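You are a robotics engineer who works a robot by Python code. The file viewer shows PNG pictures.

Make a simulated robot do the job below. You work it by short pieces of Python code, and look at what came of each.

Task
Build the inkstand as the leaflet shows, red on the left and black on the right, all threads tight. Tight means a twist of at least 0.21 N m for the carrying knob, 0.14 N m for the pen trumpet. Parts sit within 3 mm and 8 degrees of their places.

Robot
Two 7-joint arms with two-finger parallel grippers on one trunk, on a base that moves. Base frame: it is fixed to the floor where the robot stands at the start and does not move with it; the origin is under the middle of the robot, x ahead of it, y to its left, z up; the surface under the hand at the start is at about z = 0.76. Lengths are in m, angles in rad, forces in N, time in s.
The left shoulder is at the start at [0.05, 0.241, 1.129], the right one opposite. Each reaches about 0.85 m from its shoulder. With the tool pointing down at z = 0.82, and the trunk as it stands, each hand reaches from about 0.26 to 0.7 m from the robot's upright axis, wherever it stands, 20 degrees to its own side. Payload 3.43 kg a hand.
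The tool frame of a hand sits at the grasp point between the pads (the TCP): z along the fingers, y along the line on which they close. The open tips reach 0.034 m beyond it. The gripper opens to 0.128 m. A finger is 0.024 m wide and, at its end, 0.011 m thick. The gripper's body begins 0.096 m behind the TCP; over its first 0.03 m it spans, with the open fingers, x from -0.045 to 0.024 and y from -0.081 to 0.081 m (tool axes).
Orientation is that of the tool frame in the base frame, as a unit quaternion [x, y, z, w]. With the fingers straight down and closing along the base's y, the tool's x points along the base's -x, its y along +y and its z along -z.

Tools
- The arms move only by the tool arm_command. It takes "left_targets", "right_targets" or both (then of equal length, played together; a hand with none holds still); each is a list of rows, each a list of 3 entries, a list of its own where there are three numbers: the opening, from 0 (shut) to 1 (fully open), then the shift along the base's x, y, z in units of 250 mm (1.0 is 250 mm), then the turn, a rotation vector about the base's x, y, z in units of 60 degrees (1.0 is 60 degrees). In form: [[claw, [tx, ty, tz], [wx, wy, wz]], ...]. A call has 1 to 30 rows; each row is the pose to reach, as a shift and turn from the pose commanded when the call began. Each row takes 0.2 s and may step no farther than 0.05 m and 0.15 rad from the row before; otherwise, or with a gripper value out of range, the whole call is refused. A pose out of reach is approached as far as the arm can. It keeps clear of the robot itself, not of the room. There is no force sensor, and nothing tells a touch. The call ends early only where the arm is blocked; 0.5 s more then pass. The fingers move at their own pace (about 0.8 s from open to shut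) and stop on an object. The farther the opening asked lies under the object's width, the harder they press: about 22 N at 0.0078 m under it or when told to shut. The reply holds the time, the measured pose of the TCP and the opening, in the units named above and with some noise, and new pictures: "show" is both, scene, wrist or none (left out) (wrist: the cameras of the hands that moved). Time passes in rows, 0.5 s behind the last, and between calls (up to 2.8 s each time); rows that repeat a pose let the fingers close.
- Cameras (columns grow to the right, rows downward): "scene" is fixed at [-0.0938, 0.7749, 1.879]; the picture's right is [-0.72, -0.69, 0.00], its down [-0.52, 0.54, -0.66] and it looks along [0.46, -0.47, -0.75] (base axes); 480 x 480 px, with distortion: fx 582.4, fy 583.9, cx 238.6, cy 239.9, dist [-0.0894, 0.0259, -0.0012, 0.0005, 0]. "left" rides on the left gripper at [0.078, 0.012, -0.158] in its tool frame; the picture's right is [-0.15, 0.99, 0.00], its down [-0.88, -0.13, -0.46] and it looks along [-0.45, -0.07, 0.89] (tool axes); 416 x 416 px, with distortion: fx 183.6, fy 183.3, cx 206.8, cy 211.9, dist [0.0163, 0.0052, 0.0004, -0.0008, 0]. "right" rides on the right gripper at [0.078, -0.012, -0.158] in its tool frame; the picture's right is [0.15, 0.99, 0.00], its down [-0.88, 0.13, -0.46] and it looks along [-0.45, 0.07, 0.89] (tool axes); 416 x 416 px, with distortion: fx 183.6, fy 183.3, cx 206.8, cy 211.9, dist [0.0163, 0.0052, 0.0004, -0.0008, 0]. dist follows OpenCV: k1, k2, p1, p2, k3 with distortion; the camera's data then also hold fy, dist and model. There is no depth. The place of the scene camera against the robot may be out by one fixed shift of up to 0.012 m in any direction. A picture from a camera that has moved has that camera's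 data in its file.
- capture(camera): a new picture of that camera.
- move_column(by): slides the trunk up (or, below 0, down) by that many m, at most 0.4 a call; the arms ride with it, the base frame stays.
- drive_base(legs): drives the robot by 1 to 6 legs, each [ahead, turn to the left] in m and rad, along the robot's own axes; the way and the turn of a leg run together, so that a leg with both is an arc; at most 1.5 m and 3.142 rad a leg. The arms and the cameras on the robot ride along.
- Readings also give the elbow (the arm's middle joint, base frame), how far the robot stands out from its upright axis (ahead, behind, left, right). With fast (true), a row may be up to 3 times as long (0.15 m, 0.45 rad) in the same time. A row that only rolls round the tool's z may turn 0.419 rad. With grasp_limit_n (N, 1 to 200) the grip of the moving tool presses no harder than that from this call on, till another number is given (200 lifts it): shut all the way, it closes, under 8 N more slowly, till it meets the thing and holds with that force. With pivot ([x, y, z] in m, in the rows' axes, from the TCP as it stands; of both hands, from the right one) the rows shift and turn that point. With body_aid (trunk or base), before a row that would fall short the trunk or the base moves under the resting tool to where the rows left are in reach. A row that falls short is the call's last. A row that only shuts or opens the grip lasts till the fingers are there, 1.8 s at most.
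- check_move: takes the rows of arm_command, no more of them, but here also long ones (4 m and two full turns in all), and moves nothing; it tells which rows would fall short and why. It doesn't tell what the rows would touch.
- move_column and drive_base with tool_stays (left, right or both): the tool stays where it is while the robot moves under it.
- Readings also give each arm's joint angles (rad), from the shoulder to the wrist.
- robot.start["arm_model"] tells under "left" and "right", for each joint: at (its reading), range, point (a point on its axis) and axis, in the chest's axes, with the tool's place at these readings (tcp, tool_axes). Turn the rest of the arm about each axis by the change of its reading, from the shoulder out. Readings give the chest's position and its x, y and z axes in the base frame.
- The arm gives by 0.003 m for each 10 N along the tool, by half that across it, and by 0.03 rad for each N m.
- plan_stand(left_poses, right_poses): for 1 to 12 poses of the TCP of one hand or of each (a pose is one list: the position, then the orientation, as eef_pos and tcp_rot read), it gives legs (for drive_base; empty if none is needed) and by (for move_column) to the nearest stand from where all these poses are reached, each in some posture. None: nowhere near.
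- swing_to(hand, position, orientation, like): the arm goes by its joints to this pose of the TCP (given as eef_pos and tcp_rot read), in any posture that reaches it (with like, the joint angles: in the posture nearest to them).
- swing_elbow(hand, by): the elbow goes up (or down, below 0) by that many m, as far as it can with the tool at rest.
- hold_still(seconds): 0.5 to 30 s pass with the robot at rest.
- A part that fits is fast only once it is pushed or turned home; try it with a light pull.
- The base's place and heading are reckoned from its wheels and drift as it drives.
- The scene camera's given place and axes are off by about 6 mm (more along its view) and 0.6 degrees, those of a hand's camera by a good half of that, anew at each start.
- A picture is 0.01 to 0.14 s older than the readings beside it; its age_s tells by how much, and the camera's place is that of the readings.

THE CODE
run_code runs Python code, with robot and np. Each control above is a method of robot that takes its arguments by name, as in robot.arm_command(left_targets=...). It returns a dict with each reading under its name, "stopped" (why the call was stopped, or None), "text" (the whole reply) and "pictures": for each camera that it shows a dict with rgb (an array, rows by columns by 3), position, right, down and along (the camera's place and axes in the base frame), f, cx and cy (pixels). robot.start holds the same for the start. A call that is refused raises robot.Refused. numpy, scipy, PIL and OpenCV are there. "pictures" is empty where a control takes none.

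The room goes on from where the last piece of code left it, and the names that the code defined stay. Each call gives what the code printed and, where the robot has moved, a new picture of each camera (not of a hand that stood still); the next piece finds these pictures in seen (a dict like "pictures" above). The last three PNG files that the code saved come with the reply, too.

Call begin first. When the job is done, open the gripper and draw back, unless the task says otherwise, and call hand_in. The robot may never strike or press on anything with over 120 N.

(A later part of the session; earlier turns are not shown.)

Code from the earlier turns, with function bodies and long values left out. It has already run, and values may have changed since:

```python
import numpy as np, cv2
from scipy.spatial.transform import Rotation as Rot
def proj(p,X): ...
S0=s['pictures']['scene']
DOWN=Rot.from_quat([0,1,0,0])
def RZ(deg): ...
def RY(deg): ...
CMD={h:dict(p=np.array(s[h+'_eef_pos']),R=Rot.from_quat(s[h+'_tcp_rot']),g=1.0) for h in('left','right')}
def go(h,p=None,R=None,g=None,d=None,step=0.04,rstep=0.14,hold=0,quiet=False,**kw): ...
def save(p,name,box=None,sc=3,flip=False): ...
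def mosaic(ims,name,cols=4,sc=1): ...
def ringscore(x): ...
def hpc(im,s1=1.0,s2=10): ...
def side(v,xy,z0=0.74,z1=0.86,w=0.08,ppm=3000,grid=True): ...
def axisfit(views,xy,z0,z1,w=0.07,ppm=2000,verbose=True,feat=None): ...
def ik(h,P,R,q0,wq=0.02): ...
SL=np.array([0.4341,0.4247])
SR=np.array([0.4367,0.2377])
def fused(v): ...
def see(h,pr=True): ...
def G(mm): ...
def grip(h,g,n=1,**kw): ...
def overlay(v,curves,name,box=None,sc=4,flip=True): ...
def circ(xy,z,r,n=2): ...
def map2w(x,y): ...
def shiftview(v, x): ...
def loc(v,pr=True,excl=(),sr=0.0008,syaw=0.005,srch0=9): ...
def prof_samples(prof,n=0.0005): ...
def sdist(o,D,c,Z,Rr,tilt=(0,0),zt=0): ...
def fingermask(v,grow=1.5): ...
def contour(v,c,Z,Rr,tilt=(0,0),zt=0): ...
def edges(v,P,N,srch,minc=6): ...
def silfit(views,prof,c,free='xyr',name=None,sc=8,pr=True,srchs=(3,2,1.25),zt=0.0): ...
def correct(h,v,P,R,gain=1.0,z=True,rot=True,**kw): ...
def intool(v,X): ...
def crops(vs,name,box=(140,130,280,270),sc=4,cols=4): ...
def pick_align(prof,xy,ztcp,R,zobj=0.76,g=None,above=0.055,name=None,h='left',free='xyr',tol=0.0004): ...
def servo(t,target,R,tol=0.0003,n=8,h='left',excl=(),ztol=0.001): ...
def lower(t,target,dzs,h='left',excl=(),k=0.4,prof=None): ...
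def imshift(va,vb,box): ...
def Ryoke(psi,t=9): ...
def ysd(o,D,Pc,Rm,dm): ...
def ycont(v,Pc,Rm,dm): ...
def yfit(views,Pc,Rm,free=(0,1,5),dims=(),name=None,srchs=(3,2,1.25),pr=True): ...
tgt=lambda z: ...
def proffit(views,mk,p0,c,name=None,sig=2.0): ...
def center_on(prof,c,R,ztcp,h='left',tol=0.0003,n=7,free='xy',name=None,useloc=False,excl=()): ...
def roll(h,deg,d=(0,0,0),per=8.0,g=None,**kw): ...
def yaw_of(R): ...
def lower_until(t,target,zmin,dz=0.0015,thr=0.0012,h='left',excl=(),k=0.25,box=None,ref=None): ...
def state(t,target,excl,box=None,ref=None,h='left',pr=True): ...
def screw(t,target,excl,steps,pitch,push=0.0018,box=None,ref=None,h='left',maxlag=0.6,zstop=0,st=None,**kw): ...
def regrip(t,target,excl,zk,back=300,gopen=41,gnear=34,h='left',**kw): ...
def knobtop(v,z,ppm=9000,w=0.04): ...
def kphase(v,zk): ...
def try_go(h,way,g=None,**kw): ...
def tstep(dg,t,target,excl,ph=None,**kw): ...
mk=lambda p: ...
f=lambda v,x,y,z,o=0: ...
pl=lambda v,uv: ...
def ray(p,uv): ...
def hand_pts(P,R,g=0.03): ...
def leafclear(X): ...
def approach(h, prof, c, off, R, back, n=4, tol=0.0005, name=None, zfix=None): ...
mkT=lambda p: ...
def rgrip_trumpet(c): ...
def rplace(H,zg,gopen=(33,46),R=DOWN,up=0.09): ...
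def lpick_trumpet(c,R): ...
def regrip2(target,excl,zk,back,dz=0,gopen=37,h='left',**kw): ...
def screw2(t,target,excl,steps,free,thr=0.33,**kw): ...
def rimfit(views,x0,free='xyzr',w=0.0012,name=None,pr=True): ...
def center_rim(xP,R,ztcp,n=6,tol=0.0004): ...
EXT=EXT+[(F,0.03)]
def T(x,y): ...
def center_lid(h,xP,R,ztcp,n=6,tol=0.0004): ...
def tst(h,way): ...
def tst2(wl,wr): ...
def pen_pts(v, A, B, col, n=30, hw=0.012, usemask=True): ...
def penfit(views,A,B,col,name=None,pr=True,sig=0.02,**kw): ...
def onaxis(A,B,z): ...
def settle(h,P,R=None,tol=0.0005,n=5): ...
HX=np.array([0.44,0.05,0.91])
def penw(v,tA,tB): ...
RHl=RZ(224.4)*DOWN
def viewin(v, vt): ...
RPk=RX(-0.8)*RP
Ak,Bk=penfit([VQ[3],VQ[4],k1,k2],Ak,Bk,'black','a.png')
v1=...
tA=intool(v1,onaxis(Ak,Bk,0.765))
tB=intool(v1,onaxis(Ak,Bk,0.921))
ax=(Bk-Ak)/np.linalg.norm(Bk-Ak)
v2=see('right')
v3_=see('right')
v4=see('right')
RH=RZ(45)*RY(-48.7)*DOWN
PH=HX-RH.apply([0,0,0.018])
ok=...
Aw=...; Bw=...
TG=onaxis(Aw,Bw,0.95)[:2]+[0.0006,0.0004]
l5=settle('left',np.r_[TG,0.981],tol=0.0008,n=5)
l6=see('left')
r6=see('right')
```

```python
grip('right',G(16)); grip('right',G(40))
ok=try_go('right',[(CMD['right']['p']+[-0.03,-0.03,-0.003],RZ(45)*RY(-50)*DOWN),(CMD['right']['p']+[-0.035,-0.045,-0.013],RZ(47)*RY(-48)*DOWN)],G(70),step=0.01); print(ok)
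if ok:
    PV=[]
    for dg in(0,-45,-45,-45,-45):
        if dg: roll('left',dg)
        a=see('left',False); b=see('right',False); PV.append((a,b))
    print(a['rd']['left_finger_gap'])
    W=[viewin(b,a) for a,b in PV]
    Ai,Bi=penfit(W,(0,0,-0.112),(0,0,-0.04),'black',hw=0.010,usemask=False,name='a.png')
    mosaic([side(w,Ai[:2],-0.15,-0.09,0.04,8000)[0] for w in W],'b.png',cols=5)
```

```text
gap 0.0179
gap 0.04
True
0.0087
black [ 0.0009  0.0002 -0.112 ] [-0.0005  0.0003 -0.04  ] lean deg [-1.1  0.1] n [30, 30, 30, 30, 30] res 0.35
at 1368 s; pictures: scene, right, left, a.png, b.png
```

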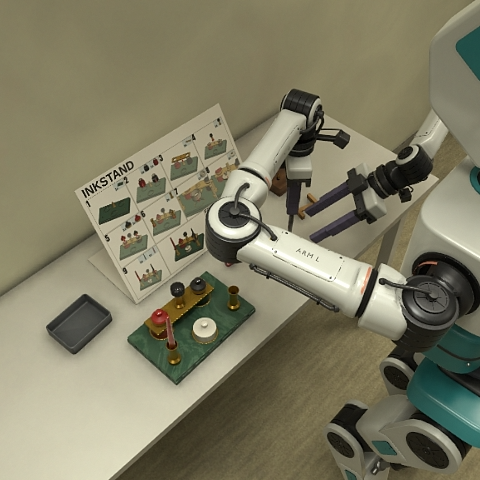

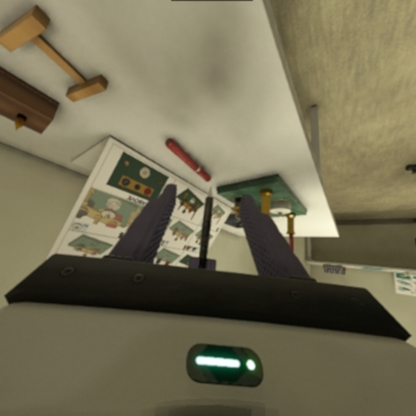

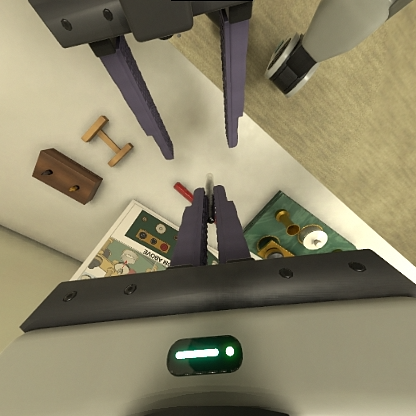

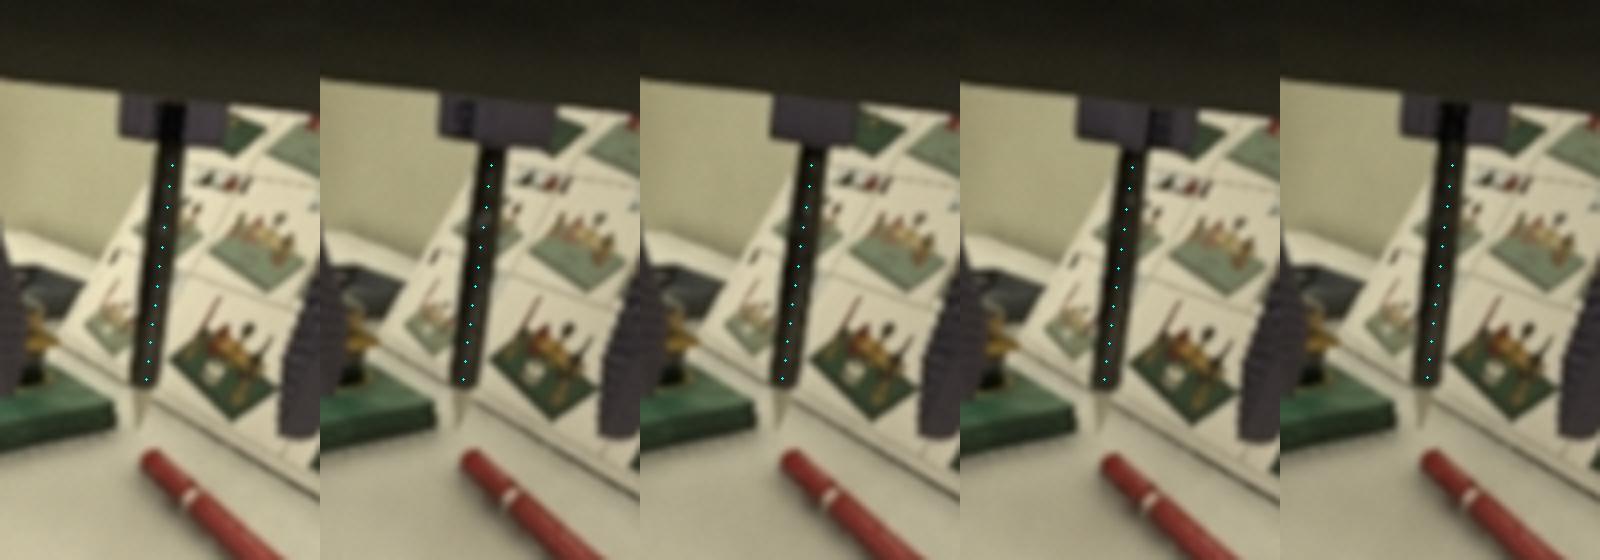

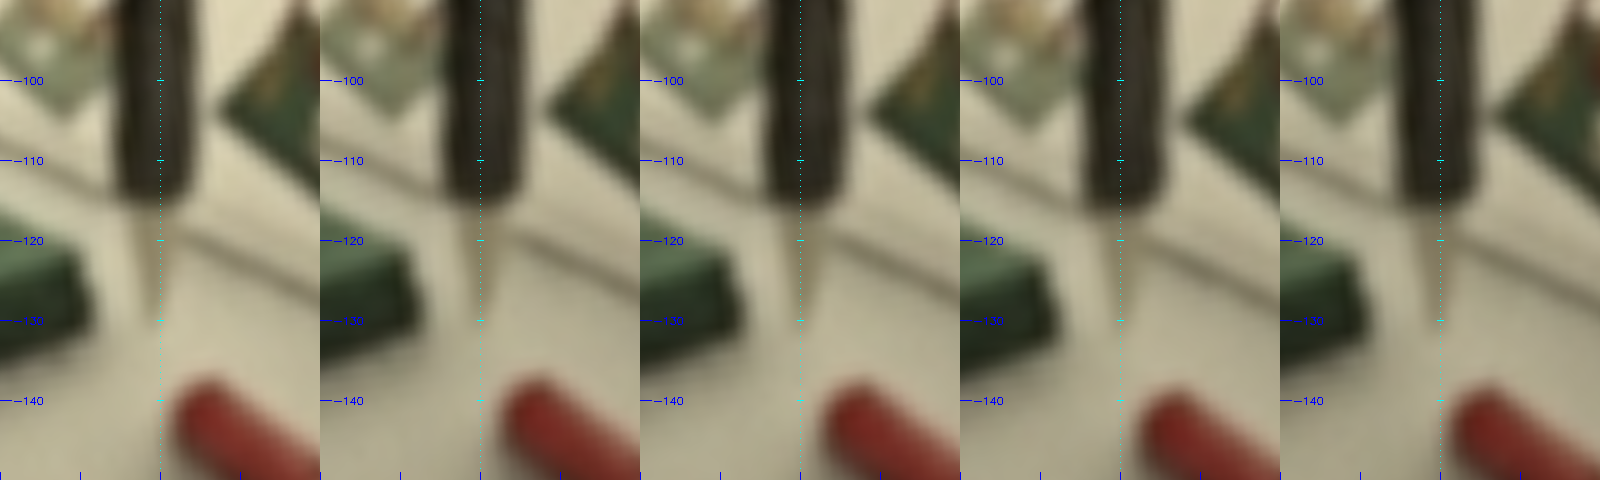

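```python
tP=np.array([-0.0012,0.0002,0.1315])
print(try_go('right',[((0.44,-0.10,0.94),RZ(35)*RY(-45)*DOWN),((0.50,-0.30,1.0),RZ(0)*RY(-15)*DOWN),((0.45,-0.36,1.0),DOWN)],step=0.03))
RL=RZ(20)*RY(1.0)*DOWN
print(try_go('left',[((0.44,0.06,1.025),RZ(44)*DOWN),((0.435,0.17,1.025),RL)],step=0.025))
m1=loc(see('left'),True,EXT)
print(try_go('left',[((0.436,0.2385,1.02),RL),((0.436,0.2385,1.005),RL)],step=0.02))
m2=loc(see('left'),True,EXT)
xs=rimfit([m1,m2],[SR[0],SR[1],0.8455,0.0107],'xy',w=0.0008,name='a.png')
```

```text
True
True
left fused [0.4379 0.1703 1.025 ] err [2.9 0.3 0. ] [ 0.24  0.25 -0.18] gap 0.0087 q [1.726, 0.698, -1.421, 1.791, -1.377, 1.794, -1.672]
loc n 38 res px 0.06 shift mm [ 0.33 -0.9   0.26] deg [-0.    0.    0.05] tool [0.4383 0.1694 1.0253]
True
left fused [0.4387 0.239  1.0062] err [2.7 0.5 1.2] [ 0.18  0.17 -0.11] gap 0.0087 q [1.677, 0.887, -1.415, 1.834, -1.424, 1.791, -1.826]
loc n 41 res px 0.06 shift mm [ 0.08 -0.73  0.43] deg [-0.    0.    0.04] tool [0.4387 0.2383 1.0067]
rim [0.437  0.2386 0.8455 0.0107] 0.73
at 1376 s; pictures: scene, right, left, a.png
```

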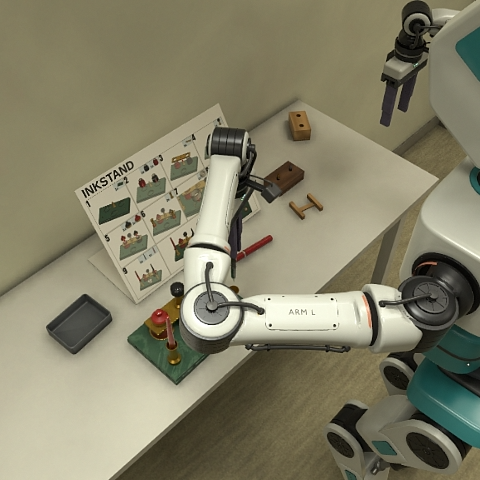

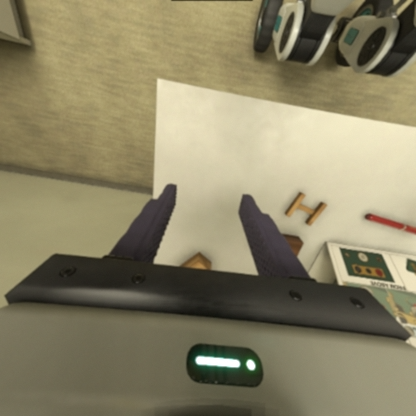

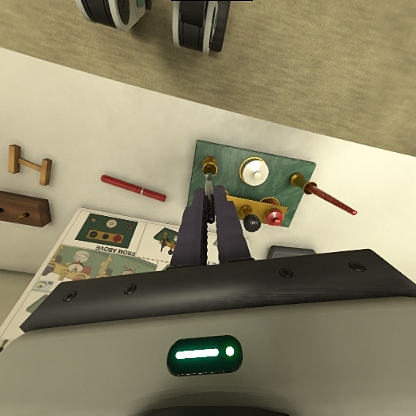

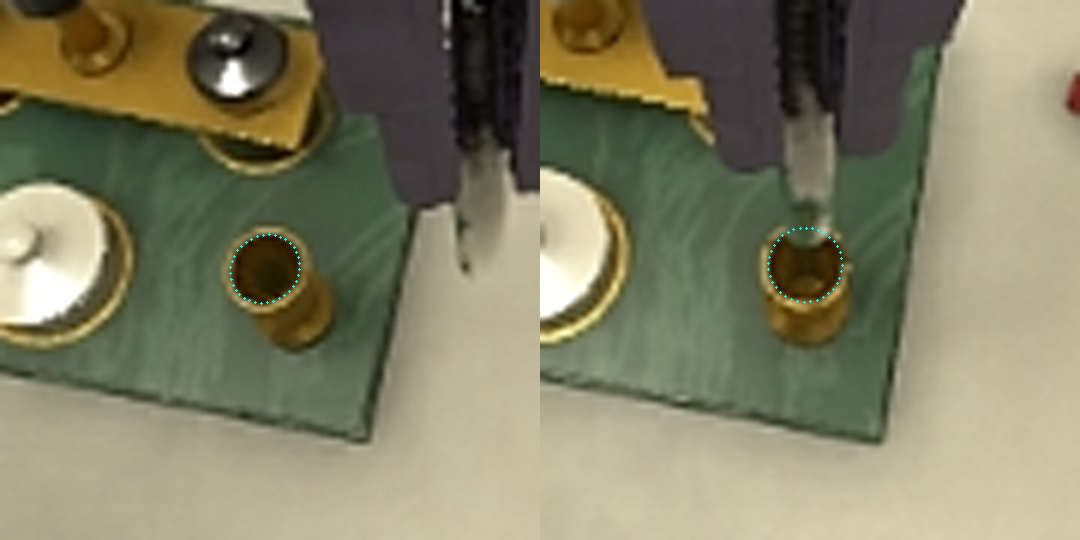

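```python
TS=np.array([0.4370,0.2385])
v=servo(tP,np.r_[TS,0.853],RL,excl=EXT,tol=0.0005,n=6)
out=lower_until(tP,TS,0.803,dz=0.003,thr=0.0016,excl=EXT,box=(205,205,217,228),k=0.3)
if (out[-1]['tool'][0]+out[-1]['tool'][1].apply(tP))[2]<0.809:
    out+=lower_until(tP,TS,0.791,dz=0.0015,thr=0.0012,excl=EXT,box=(205,205,217,228),k=0.25)
crops([v,out[len(out)//2],out[-1]],'a.png',box=(170,140,250,240),sc=6)
```

```text
servo e mm [ 0.19 -0.03 22.  ] rot [ 0.18  0.17 -0.11]
  servo e mm [ 0.23 -0.51  1.53] rot [ 0.16  0.21 -0.11]
  servo e mm [-0.41  0.18  0.22] rot [ 0.19  0.29 -0.07]
  z 0.8501 xy e [-0.21  0.03] tool-cmd [ 2.6 -0.5  0.8] [ 0.2   0.25 -0.06] gap 0.0087 slip [-0.    0.03  1.  ]
  z 0.8467 xy e [0.05 0.12] tool-cmd [ 2.9 -0.5  0.4] [ 0.24  0.28 -0.01] gap 0.0087 slip [-0.    0.06  0.99]
  z 0.8442 xy e [-0.22  0.12] tool-cmd [ 2.4 -0.2  0.9] [ 0.15  0.16 -0.04] gap 0.0087 slip [-0.01  0.1   0.98]
  z 0.8411 xy e [0.04 0.09] tool-cmd [ 2.7 -0.4  0.8] [ 0.2   0.21 -0.03] gap 0.0087 slip [-0.02  0.11  0.97]
  z 0.838 xy e [-0.26 -0.09] tool-cmd [ 2.3 -0.5  0.7] [ 0.18  0.18 -0.11] gap 0.0087 slip [-0.04  0.13  0.95]
  z 0.8351 xy e [ 0.08 -0.02] tool-cmd [ 2.7 -0.5  0.8] [ 0.21  0.25 -0.09] gap 0.0087 slip [-0.04  0.16  0.93]
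  z 0.8323 xy e [-0.03  0.04] tool-cmd [ 2.7 -0.4  1. ] [ 0.18  0.27 -0.07] gap 0.0087 slip [-0.08  0.33  0.89]
  z 0.8293 xy e [0.07 0.09] tool-cmd [ 2.7 -0.3  0.9] [ 0.16  0.22 -0.05] gap 0.0087 slip [-0.06  0.76  0.87]
  z 0.8262 xy e [ 0.06 -0.  ] tool-cmd [ 2.6 -0.3  0.9] [ 0.17  0.18 -0.07] gap 0.0087 slip [-0.12  1.15  0.81]
slip
at 1390 s; pictures: scene, left, a.png
```

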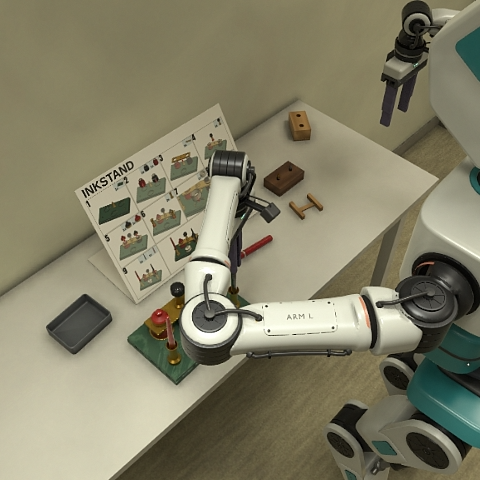

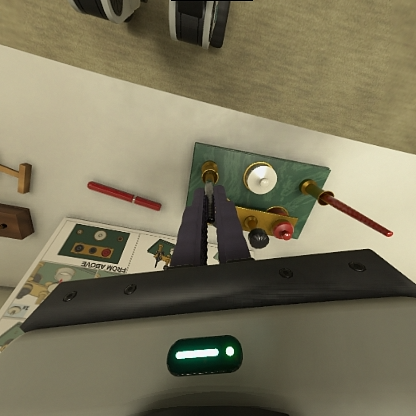

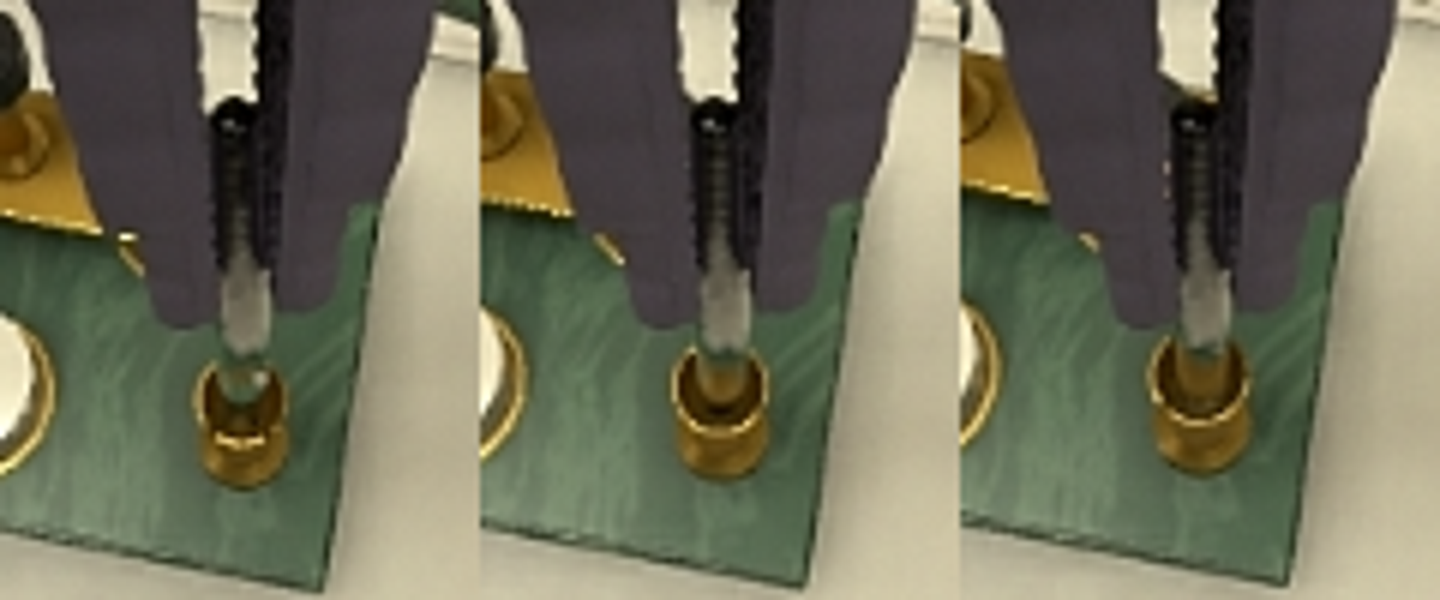

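```python
out=lower_until(tP,TS,0.803,dz=0.003,thr=0.0016,excl=EXT,k=0.3)
if (out[-1]['tool'][0]+out[-1]['tool'][1].apply(tP))[2]<0.809:
    out+=lower_until(tP,TS,0.791,dz=0.0015,thr=0.0012,excl=EXT,k=0.25)
crops([v,out[len(out)//2],out[-1]],'a.png',box=(170,140,250,240),sc=6)
```

```text
z 0.8232 xy e [-0.1   0.32] tool-cmd [ 2.7 -0.1  0.9] [ 0.19  0.27 -0.06] gap 0.0087 slip 
  z 0.8203 xy e [0.14 0.25] tool-cmd [ 2.8 -0.1  1. ] [ 0.21  0.21 -0.06] gap 0.0087 slip 
  z 0.8175 xy e [0.06 0.37] tool-cmd [2.8 0.1 1.2] [ 0.2   0.24 -0.09] gap 0.0087 slip 
  z 0.8137 xy e [0.22 0.44] tool-cmd [3.  0.3 0.4] [ 0.21  0.26 -0.01] gap 0.0087 slip 
  z 0.8108 xy e [0.16 0.1 ] tool-cmd [2.9 0.1 0.4] [ 0.2   0.23 -0.02] gap 0.0087 slip 
  z 0.8082 xy e [0.11 0.09] tool-cmd [2.9 0.2 0.9] [ 0.18  0.19 -0.04] gap 0.0087 slip 
  z 0.8044 xy e [0.12 0.11] tool-cmd [2.9 0.2 0.1] [ 0.21  0.2  -0.02] gap 0.0087 slip 
  z 0.8033 xy e [0.11 0.12] tool-cmd [3.  0.2 0.5] [ 0.22  0.22 -0.02] gap 0.0087 slip 
  z 0.8017 xy e [0.14 0.12] tool-cmd [3.  0.2 0.4] [ 0.23  0.22 -0.01] gap 0.0087 slip 
  z 0.8003 xy e [ 0.16 -0.07] tool-cmd [ 3.  -0.3  0.5] [ 0.39  0.16 -0.04] gap 0.0087 slip 
  z 0.7991 xy e [-0.06 -0.24] tool-cmd [ 2.8 -0.2  0.8] [ 0.25  0.19 -0.06] gap 0.0087 slip 
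  z 0.7975 xy e [ 0.06 -0.26] tool-cmd [ 2.9 -0.3  0.6] [ 0.27  0.16 -0.  ] gap 0.0087 slip 
  z 0.7974 xy e [ 0.14 -0.21] tool-cmd [ 3.  -0.3  2.1] [ 0.25  0.17 -0.01] gap 0.0087 slip 
contact
at 1406 s; pictures: scene, left, a.png
```

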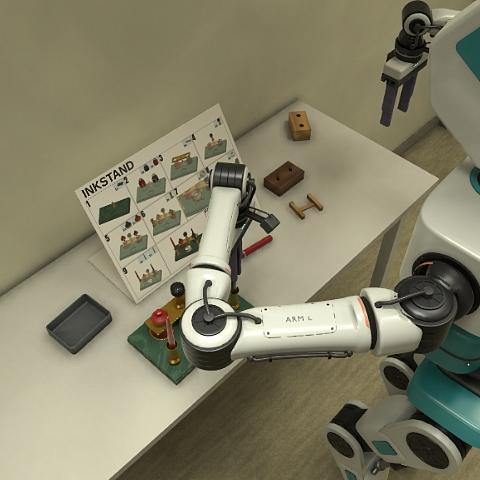

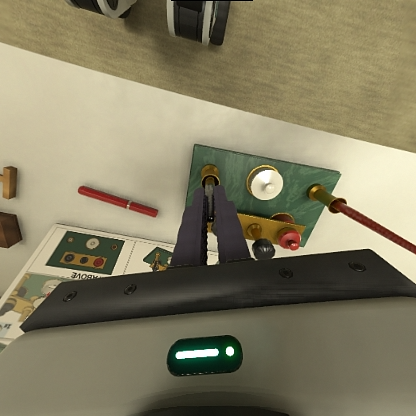

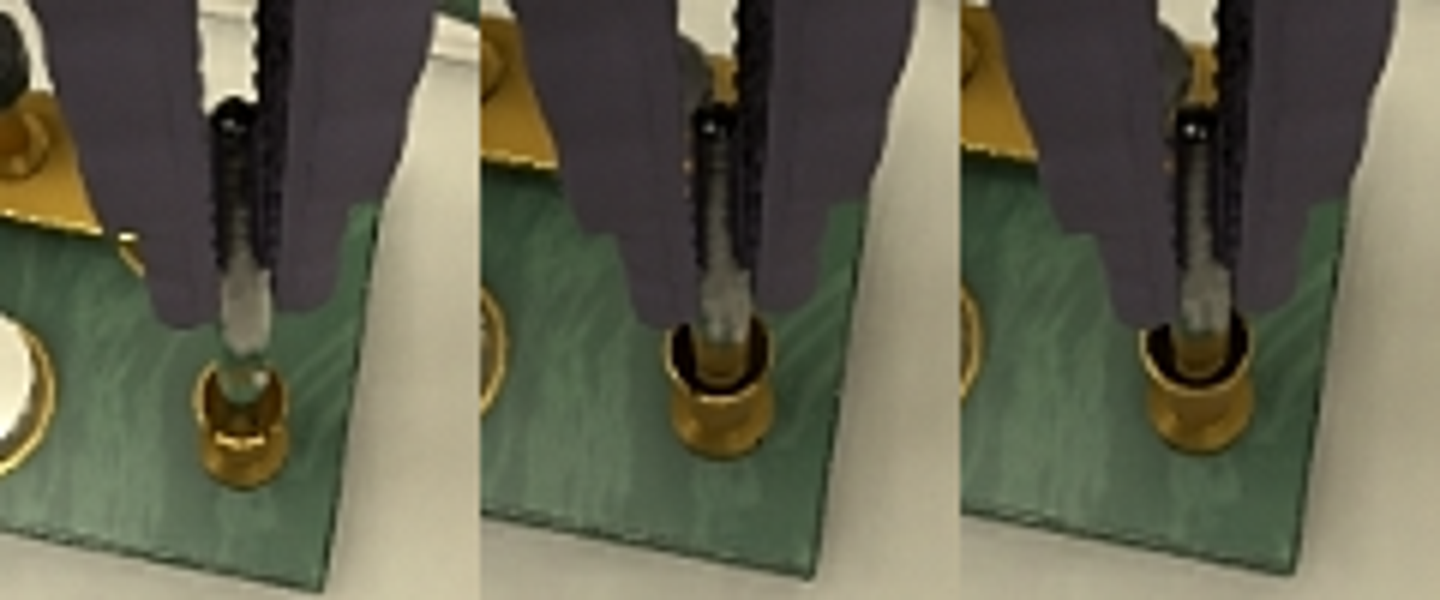

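```python
go('left',d=[0,0,0.0013],quiet=True)
grip('left',G(13)); grip('left',G(22)); grip('left',G(48))
go('left',d=[0,0,0.095],step=0.01,quiet=True)
n1=loc(see('left'),True,EXT)
print(try_go('left',[((0.43,0.33,1.03),RZ(10)*DOWN)],1.0,step=0.02))
n2=loc(see('left'),True,EXT)
print(try_go('left',[((0.39,0.33,1.02),RZ(0)*RY(-20)*DOWN),((0.385,0.33,0.99),RZ(-10)*RY(-30)*DOWN)],1.0,step=0.02))
n3=loc(see('left'),True,EXT)
save(n3,'a.png',box=(90,70,330,250),sc=6,flip=True)
save(n2,'b.png',box=(90,90,330,260),sc=5,flip=True)
```

```text
gap 0.0131
gap 0.0218
gap 0.0479
left fused [0.438  0.2384 1.0226] err [ 2.3  0.2 -0.6] [ 0.2   0.16 -0.15] gap 0.0479 q [1.726, 0.88, -1.429, 1.82, -1.389, 1.806, -1.826]
loc n 38 res px 0.06 shift mm [ 0.12 -0.17  1.05] deg [ 0.    0.   -0.05] tool [0.4381 0.2382 1.0236]
True
left fused [0.4322 0.3314 1.0295] err [ 2.2  1.4 -0.5] [ 0.04 -0.02 -0.08] gap 0.128 q [1.712, 1.103, -1.388, 1.813, -1.431, 1.855, -2.234]
loc n 53 res px 0.05 shift mm [ 0.53 -0.19  1.16] deg [-0.   -0.    0.05] tool [0.4327 0.3312 1.0307]
True
left fused [0.3874 0.3307 0.9899] err [ 2.4  0.7 -0.1] [ 0.11  0.18 -0.17] gap 0.128 q [1.571, 1.63, -1.389, 2.428, -1.744, 1.271, -2.485]
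loc n 45 res px 0.05 shift mm [ 0.48 -0.63  1.15] deg [-0.01 -0.    0.09] tool [0.3879 0.3301 0.9911]
at 1415 s; pictures: scene, left, a.png, b.png
```

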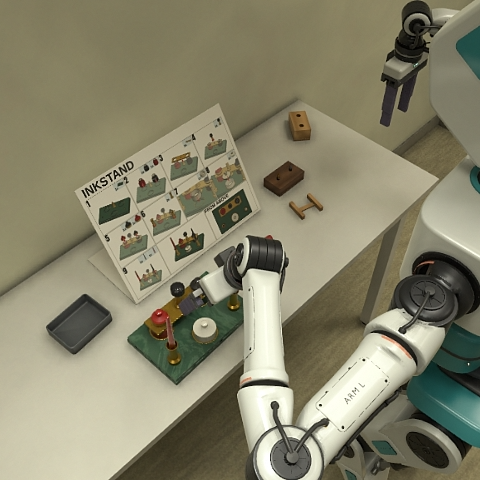

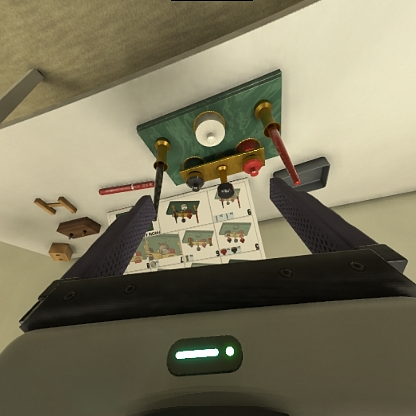

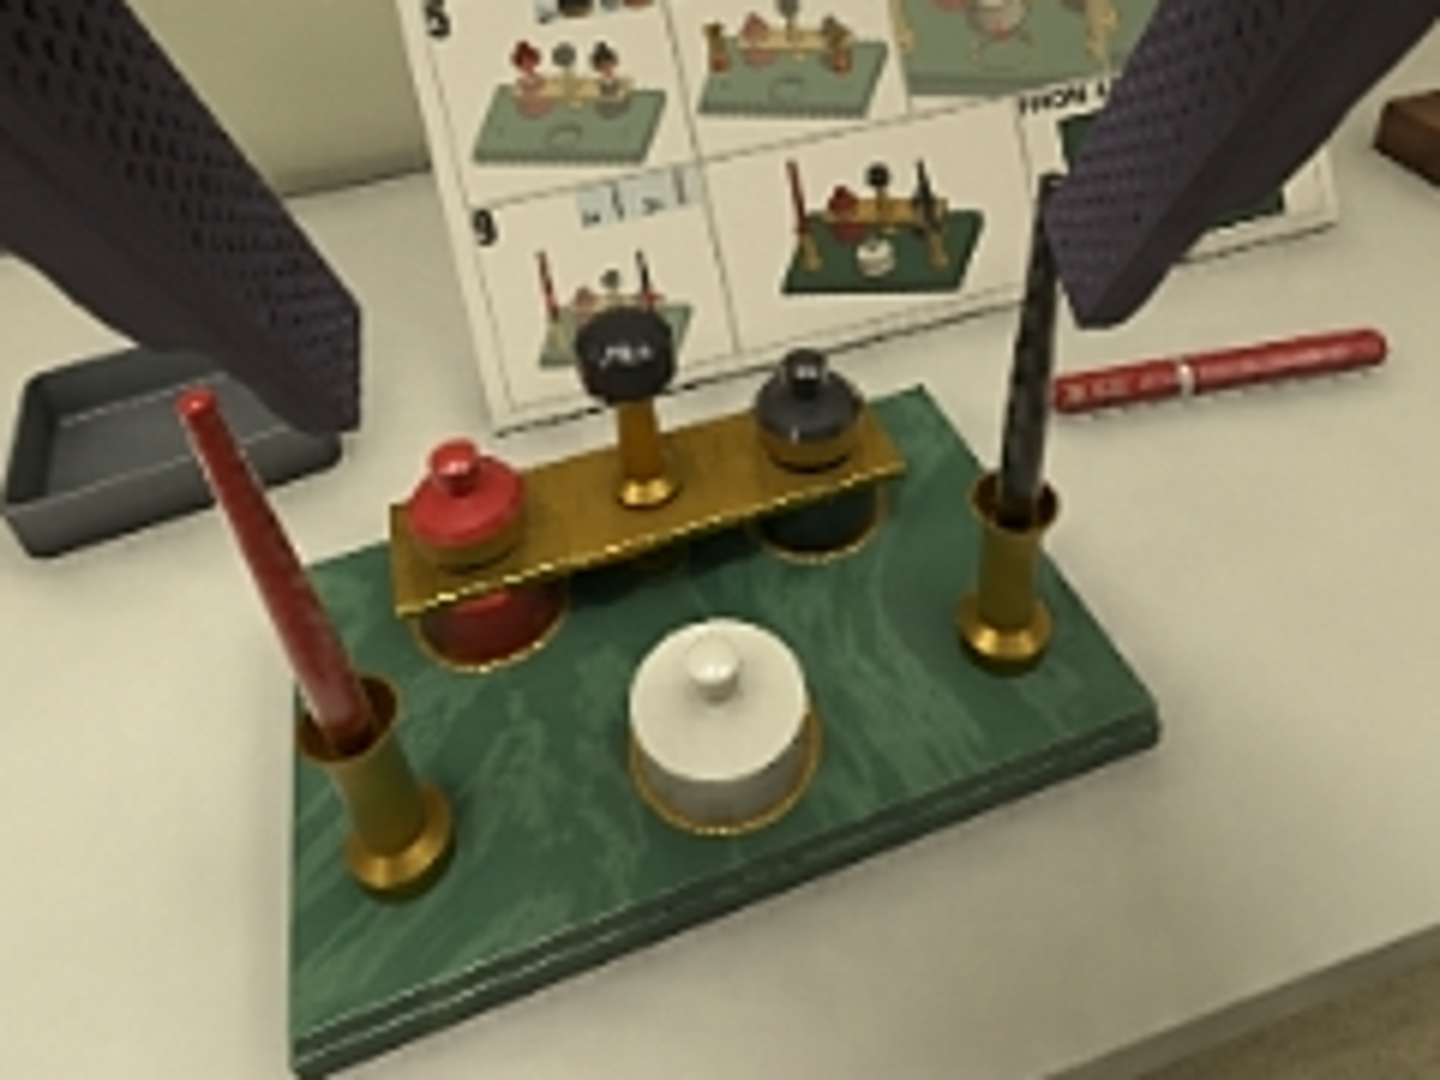

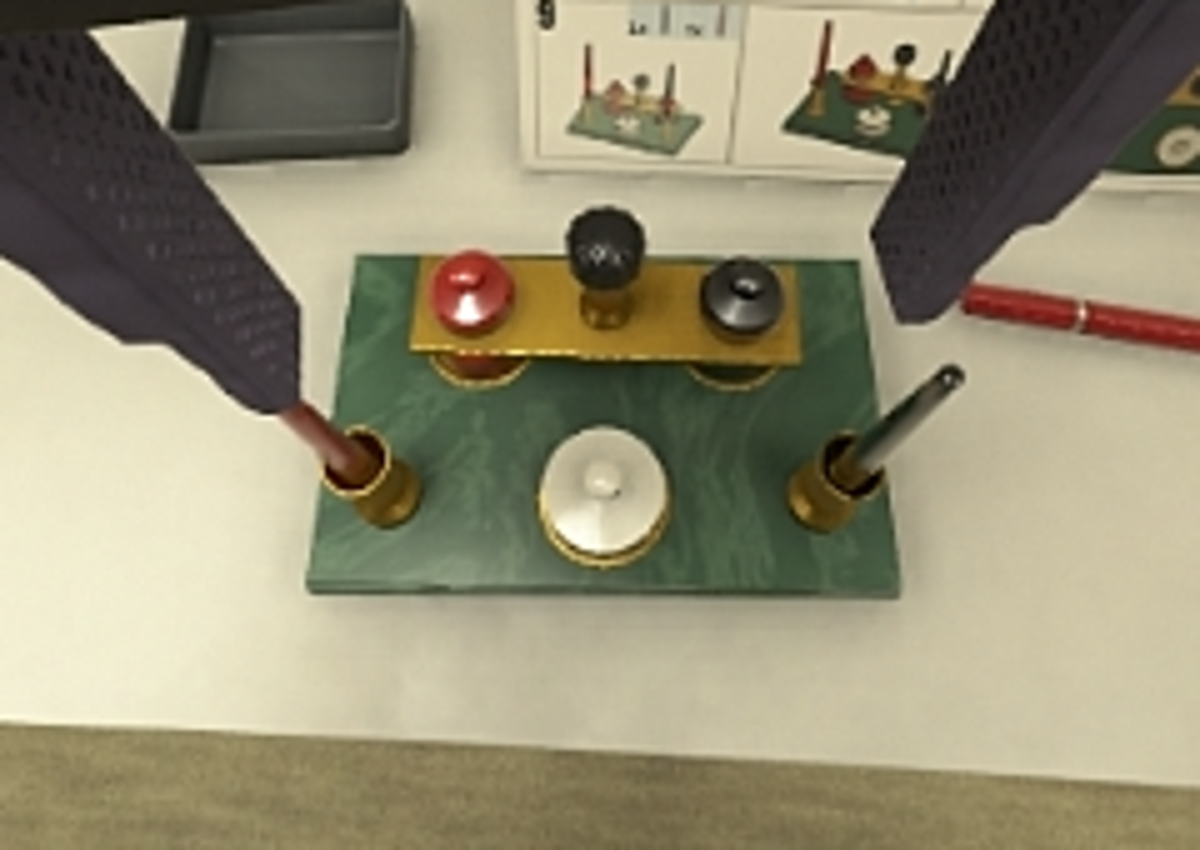

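```python
print(try_go('left',[((0.385,0.335,1.05),RZ(0)*RY(-20)*DOWN),((0.40,0.45,1.05),RZ(10)*RY(-15)*DOWN)],1.0,step=0.02))
n4=loc(see('left'),True,EXT)
print(try_go('left',[((0.40,0.56,1.03),RZ(10)*RY(-15)*DOWN)],1.0,step=0.025))
n5=loc(see('left'),True,EXT)
ims=[]
for xy in (SL,SR):
    for n in(n1,n2,n3,n4,n5): ims.append(side(n,xy,0.78,0.98,0.06,3000)[0])
mosaic(ims,'a.png',cols=10)
Af,Bf=penfit([n1,n3,n4,n5],np.r_[SL[:2],0.86],np.r_[SL[:2],0.945],'red',hw=0.014)
```

```text
True
left fused [0.402  0.451  1.0513] err [2.  1.  1.3] [ 0.12  0.32 -0.15] gap 0.128 q [1.646, 1.506, -1.225, 1.951, -1.562, 1.751, -2.538]
loc n 46 res px 0.05 shift mm [0.98 0.06 0.14] deg [-0.   -0.   -0.07] tool [0.4029 0.451  1.0514]
True
left fused [0.4025 0.5612 1.0307] err [2.5 1.2 0.7] [ 0.09  0.3  -0.14] gap 0.128 q [1.567, 1.604, -1.23, 1.674, -1.6, 1.656, -2.908]
loc n 38 res px 0.06 shift mm [0.16 1.23 1.1 ] deg [-0.   -0.   -0.01] tool [0.4027 0.5624 1.0317]
red [0.4341 0.4237 0.86  ] [0.4308 0.4241 0.945 ] lean deg [-2.2  0.3] n [30, 30, 19, 19] res 0.18
at 1420 s; pictures: scene, left, a.png
```

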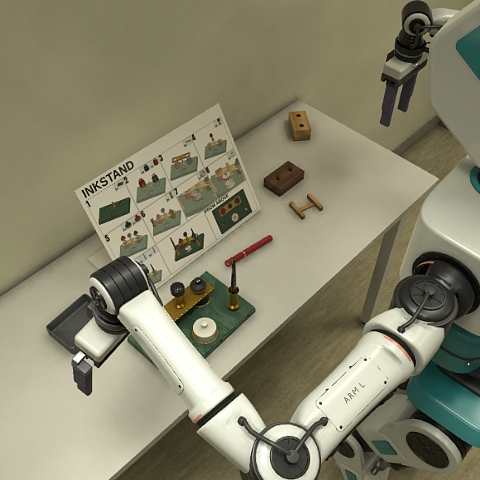

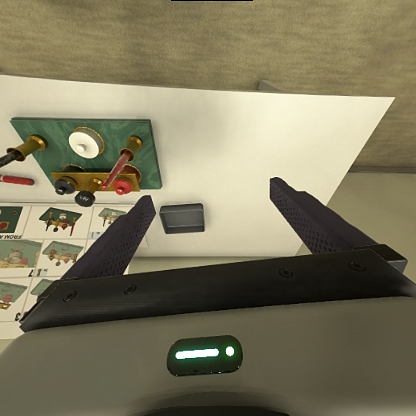

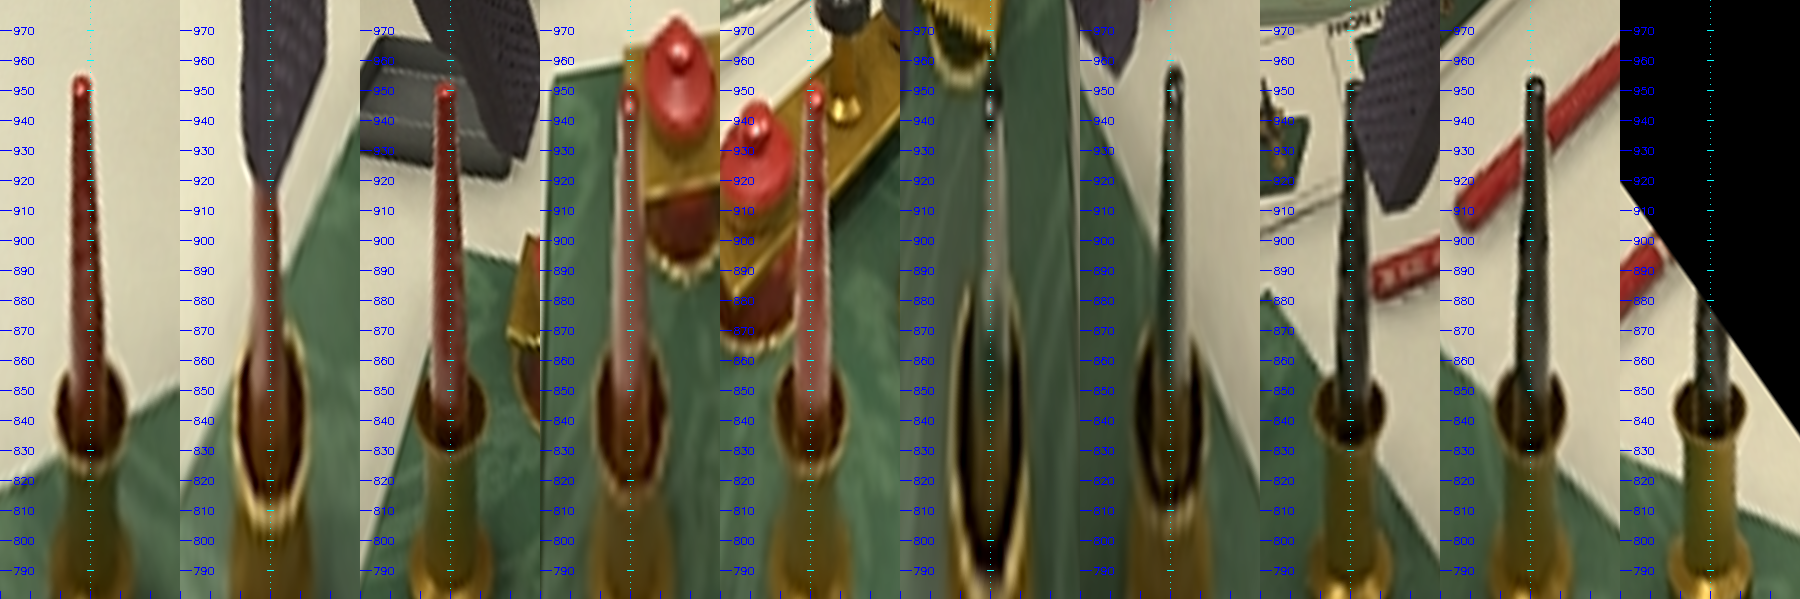

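```python
grip('right',1.0)
print(try_go('left',[((0.36,0.60,1.06),RZ(30)*DOWN),((0.30,0.62,1.06),RZ(45)*DOWN)],1.0,step=0.03))
robot.hold_still(seconds=3)
r=robot.capture(camera='scene'); sN=r['pictures']['scene']
print({k:r[k] for k in r if 'gap' in k})
mosaic([S0['rgb'][70:400,30:380],sN['rgb'][70:400,30:380]],'a.png',cols=2,sc=2.6)
```

```text
gap 0.1281
True
{}
at 1428 s; pictures: scene, right, left, a.png
```

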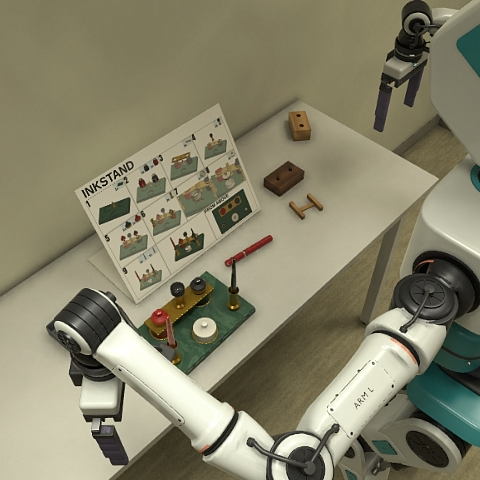

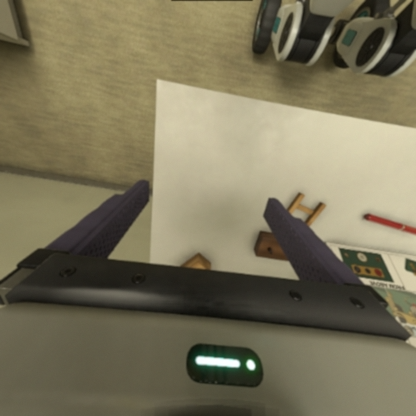

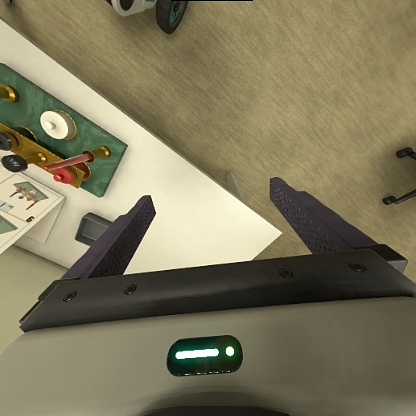

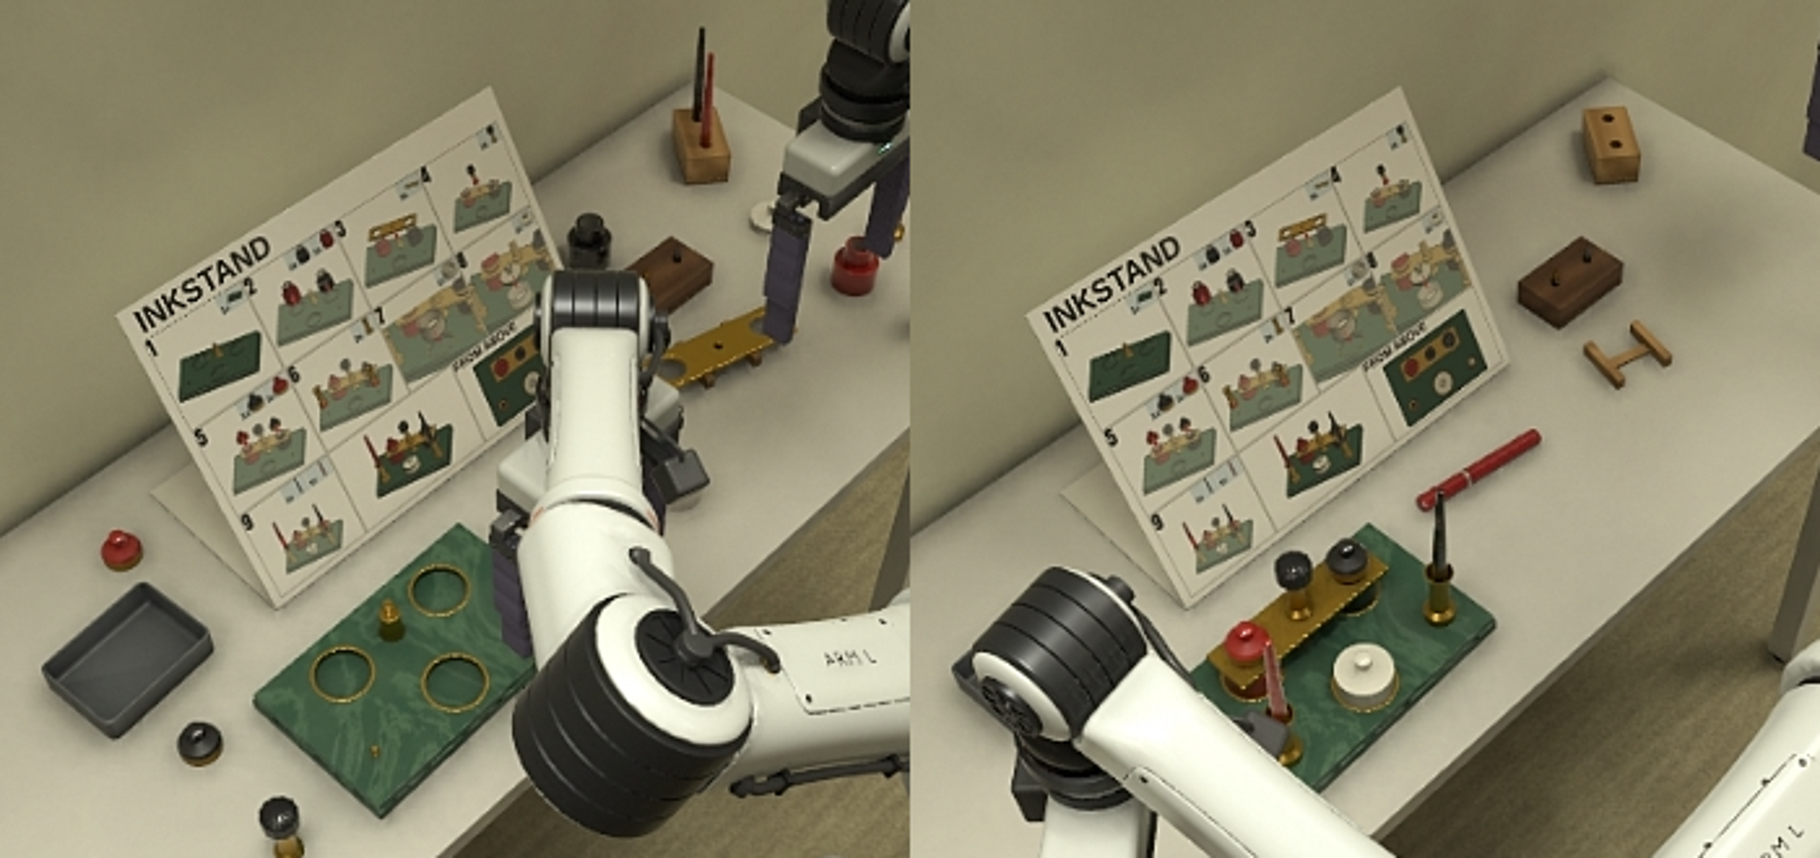

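Request:
hand_in()

```text
Handed in.
```

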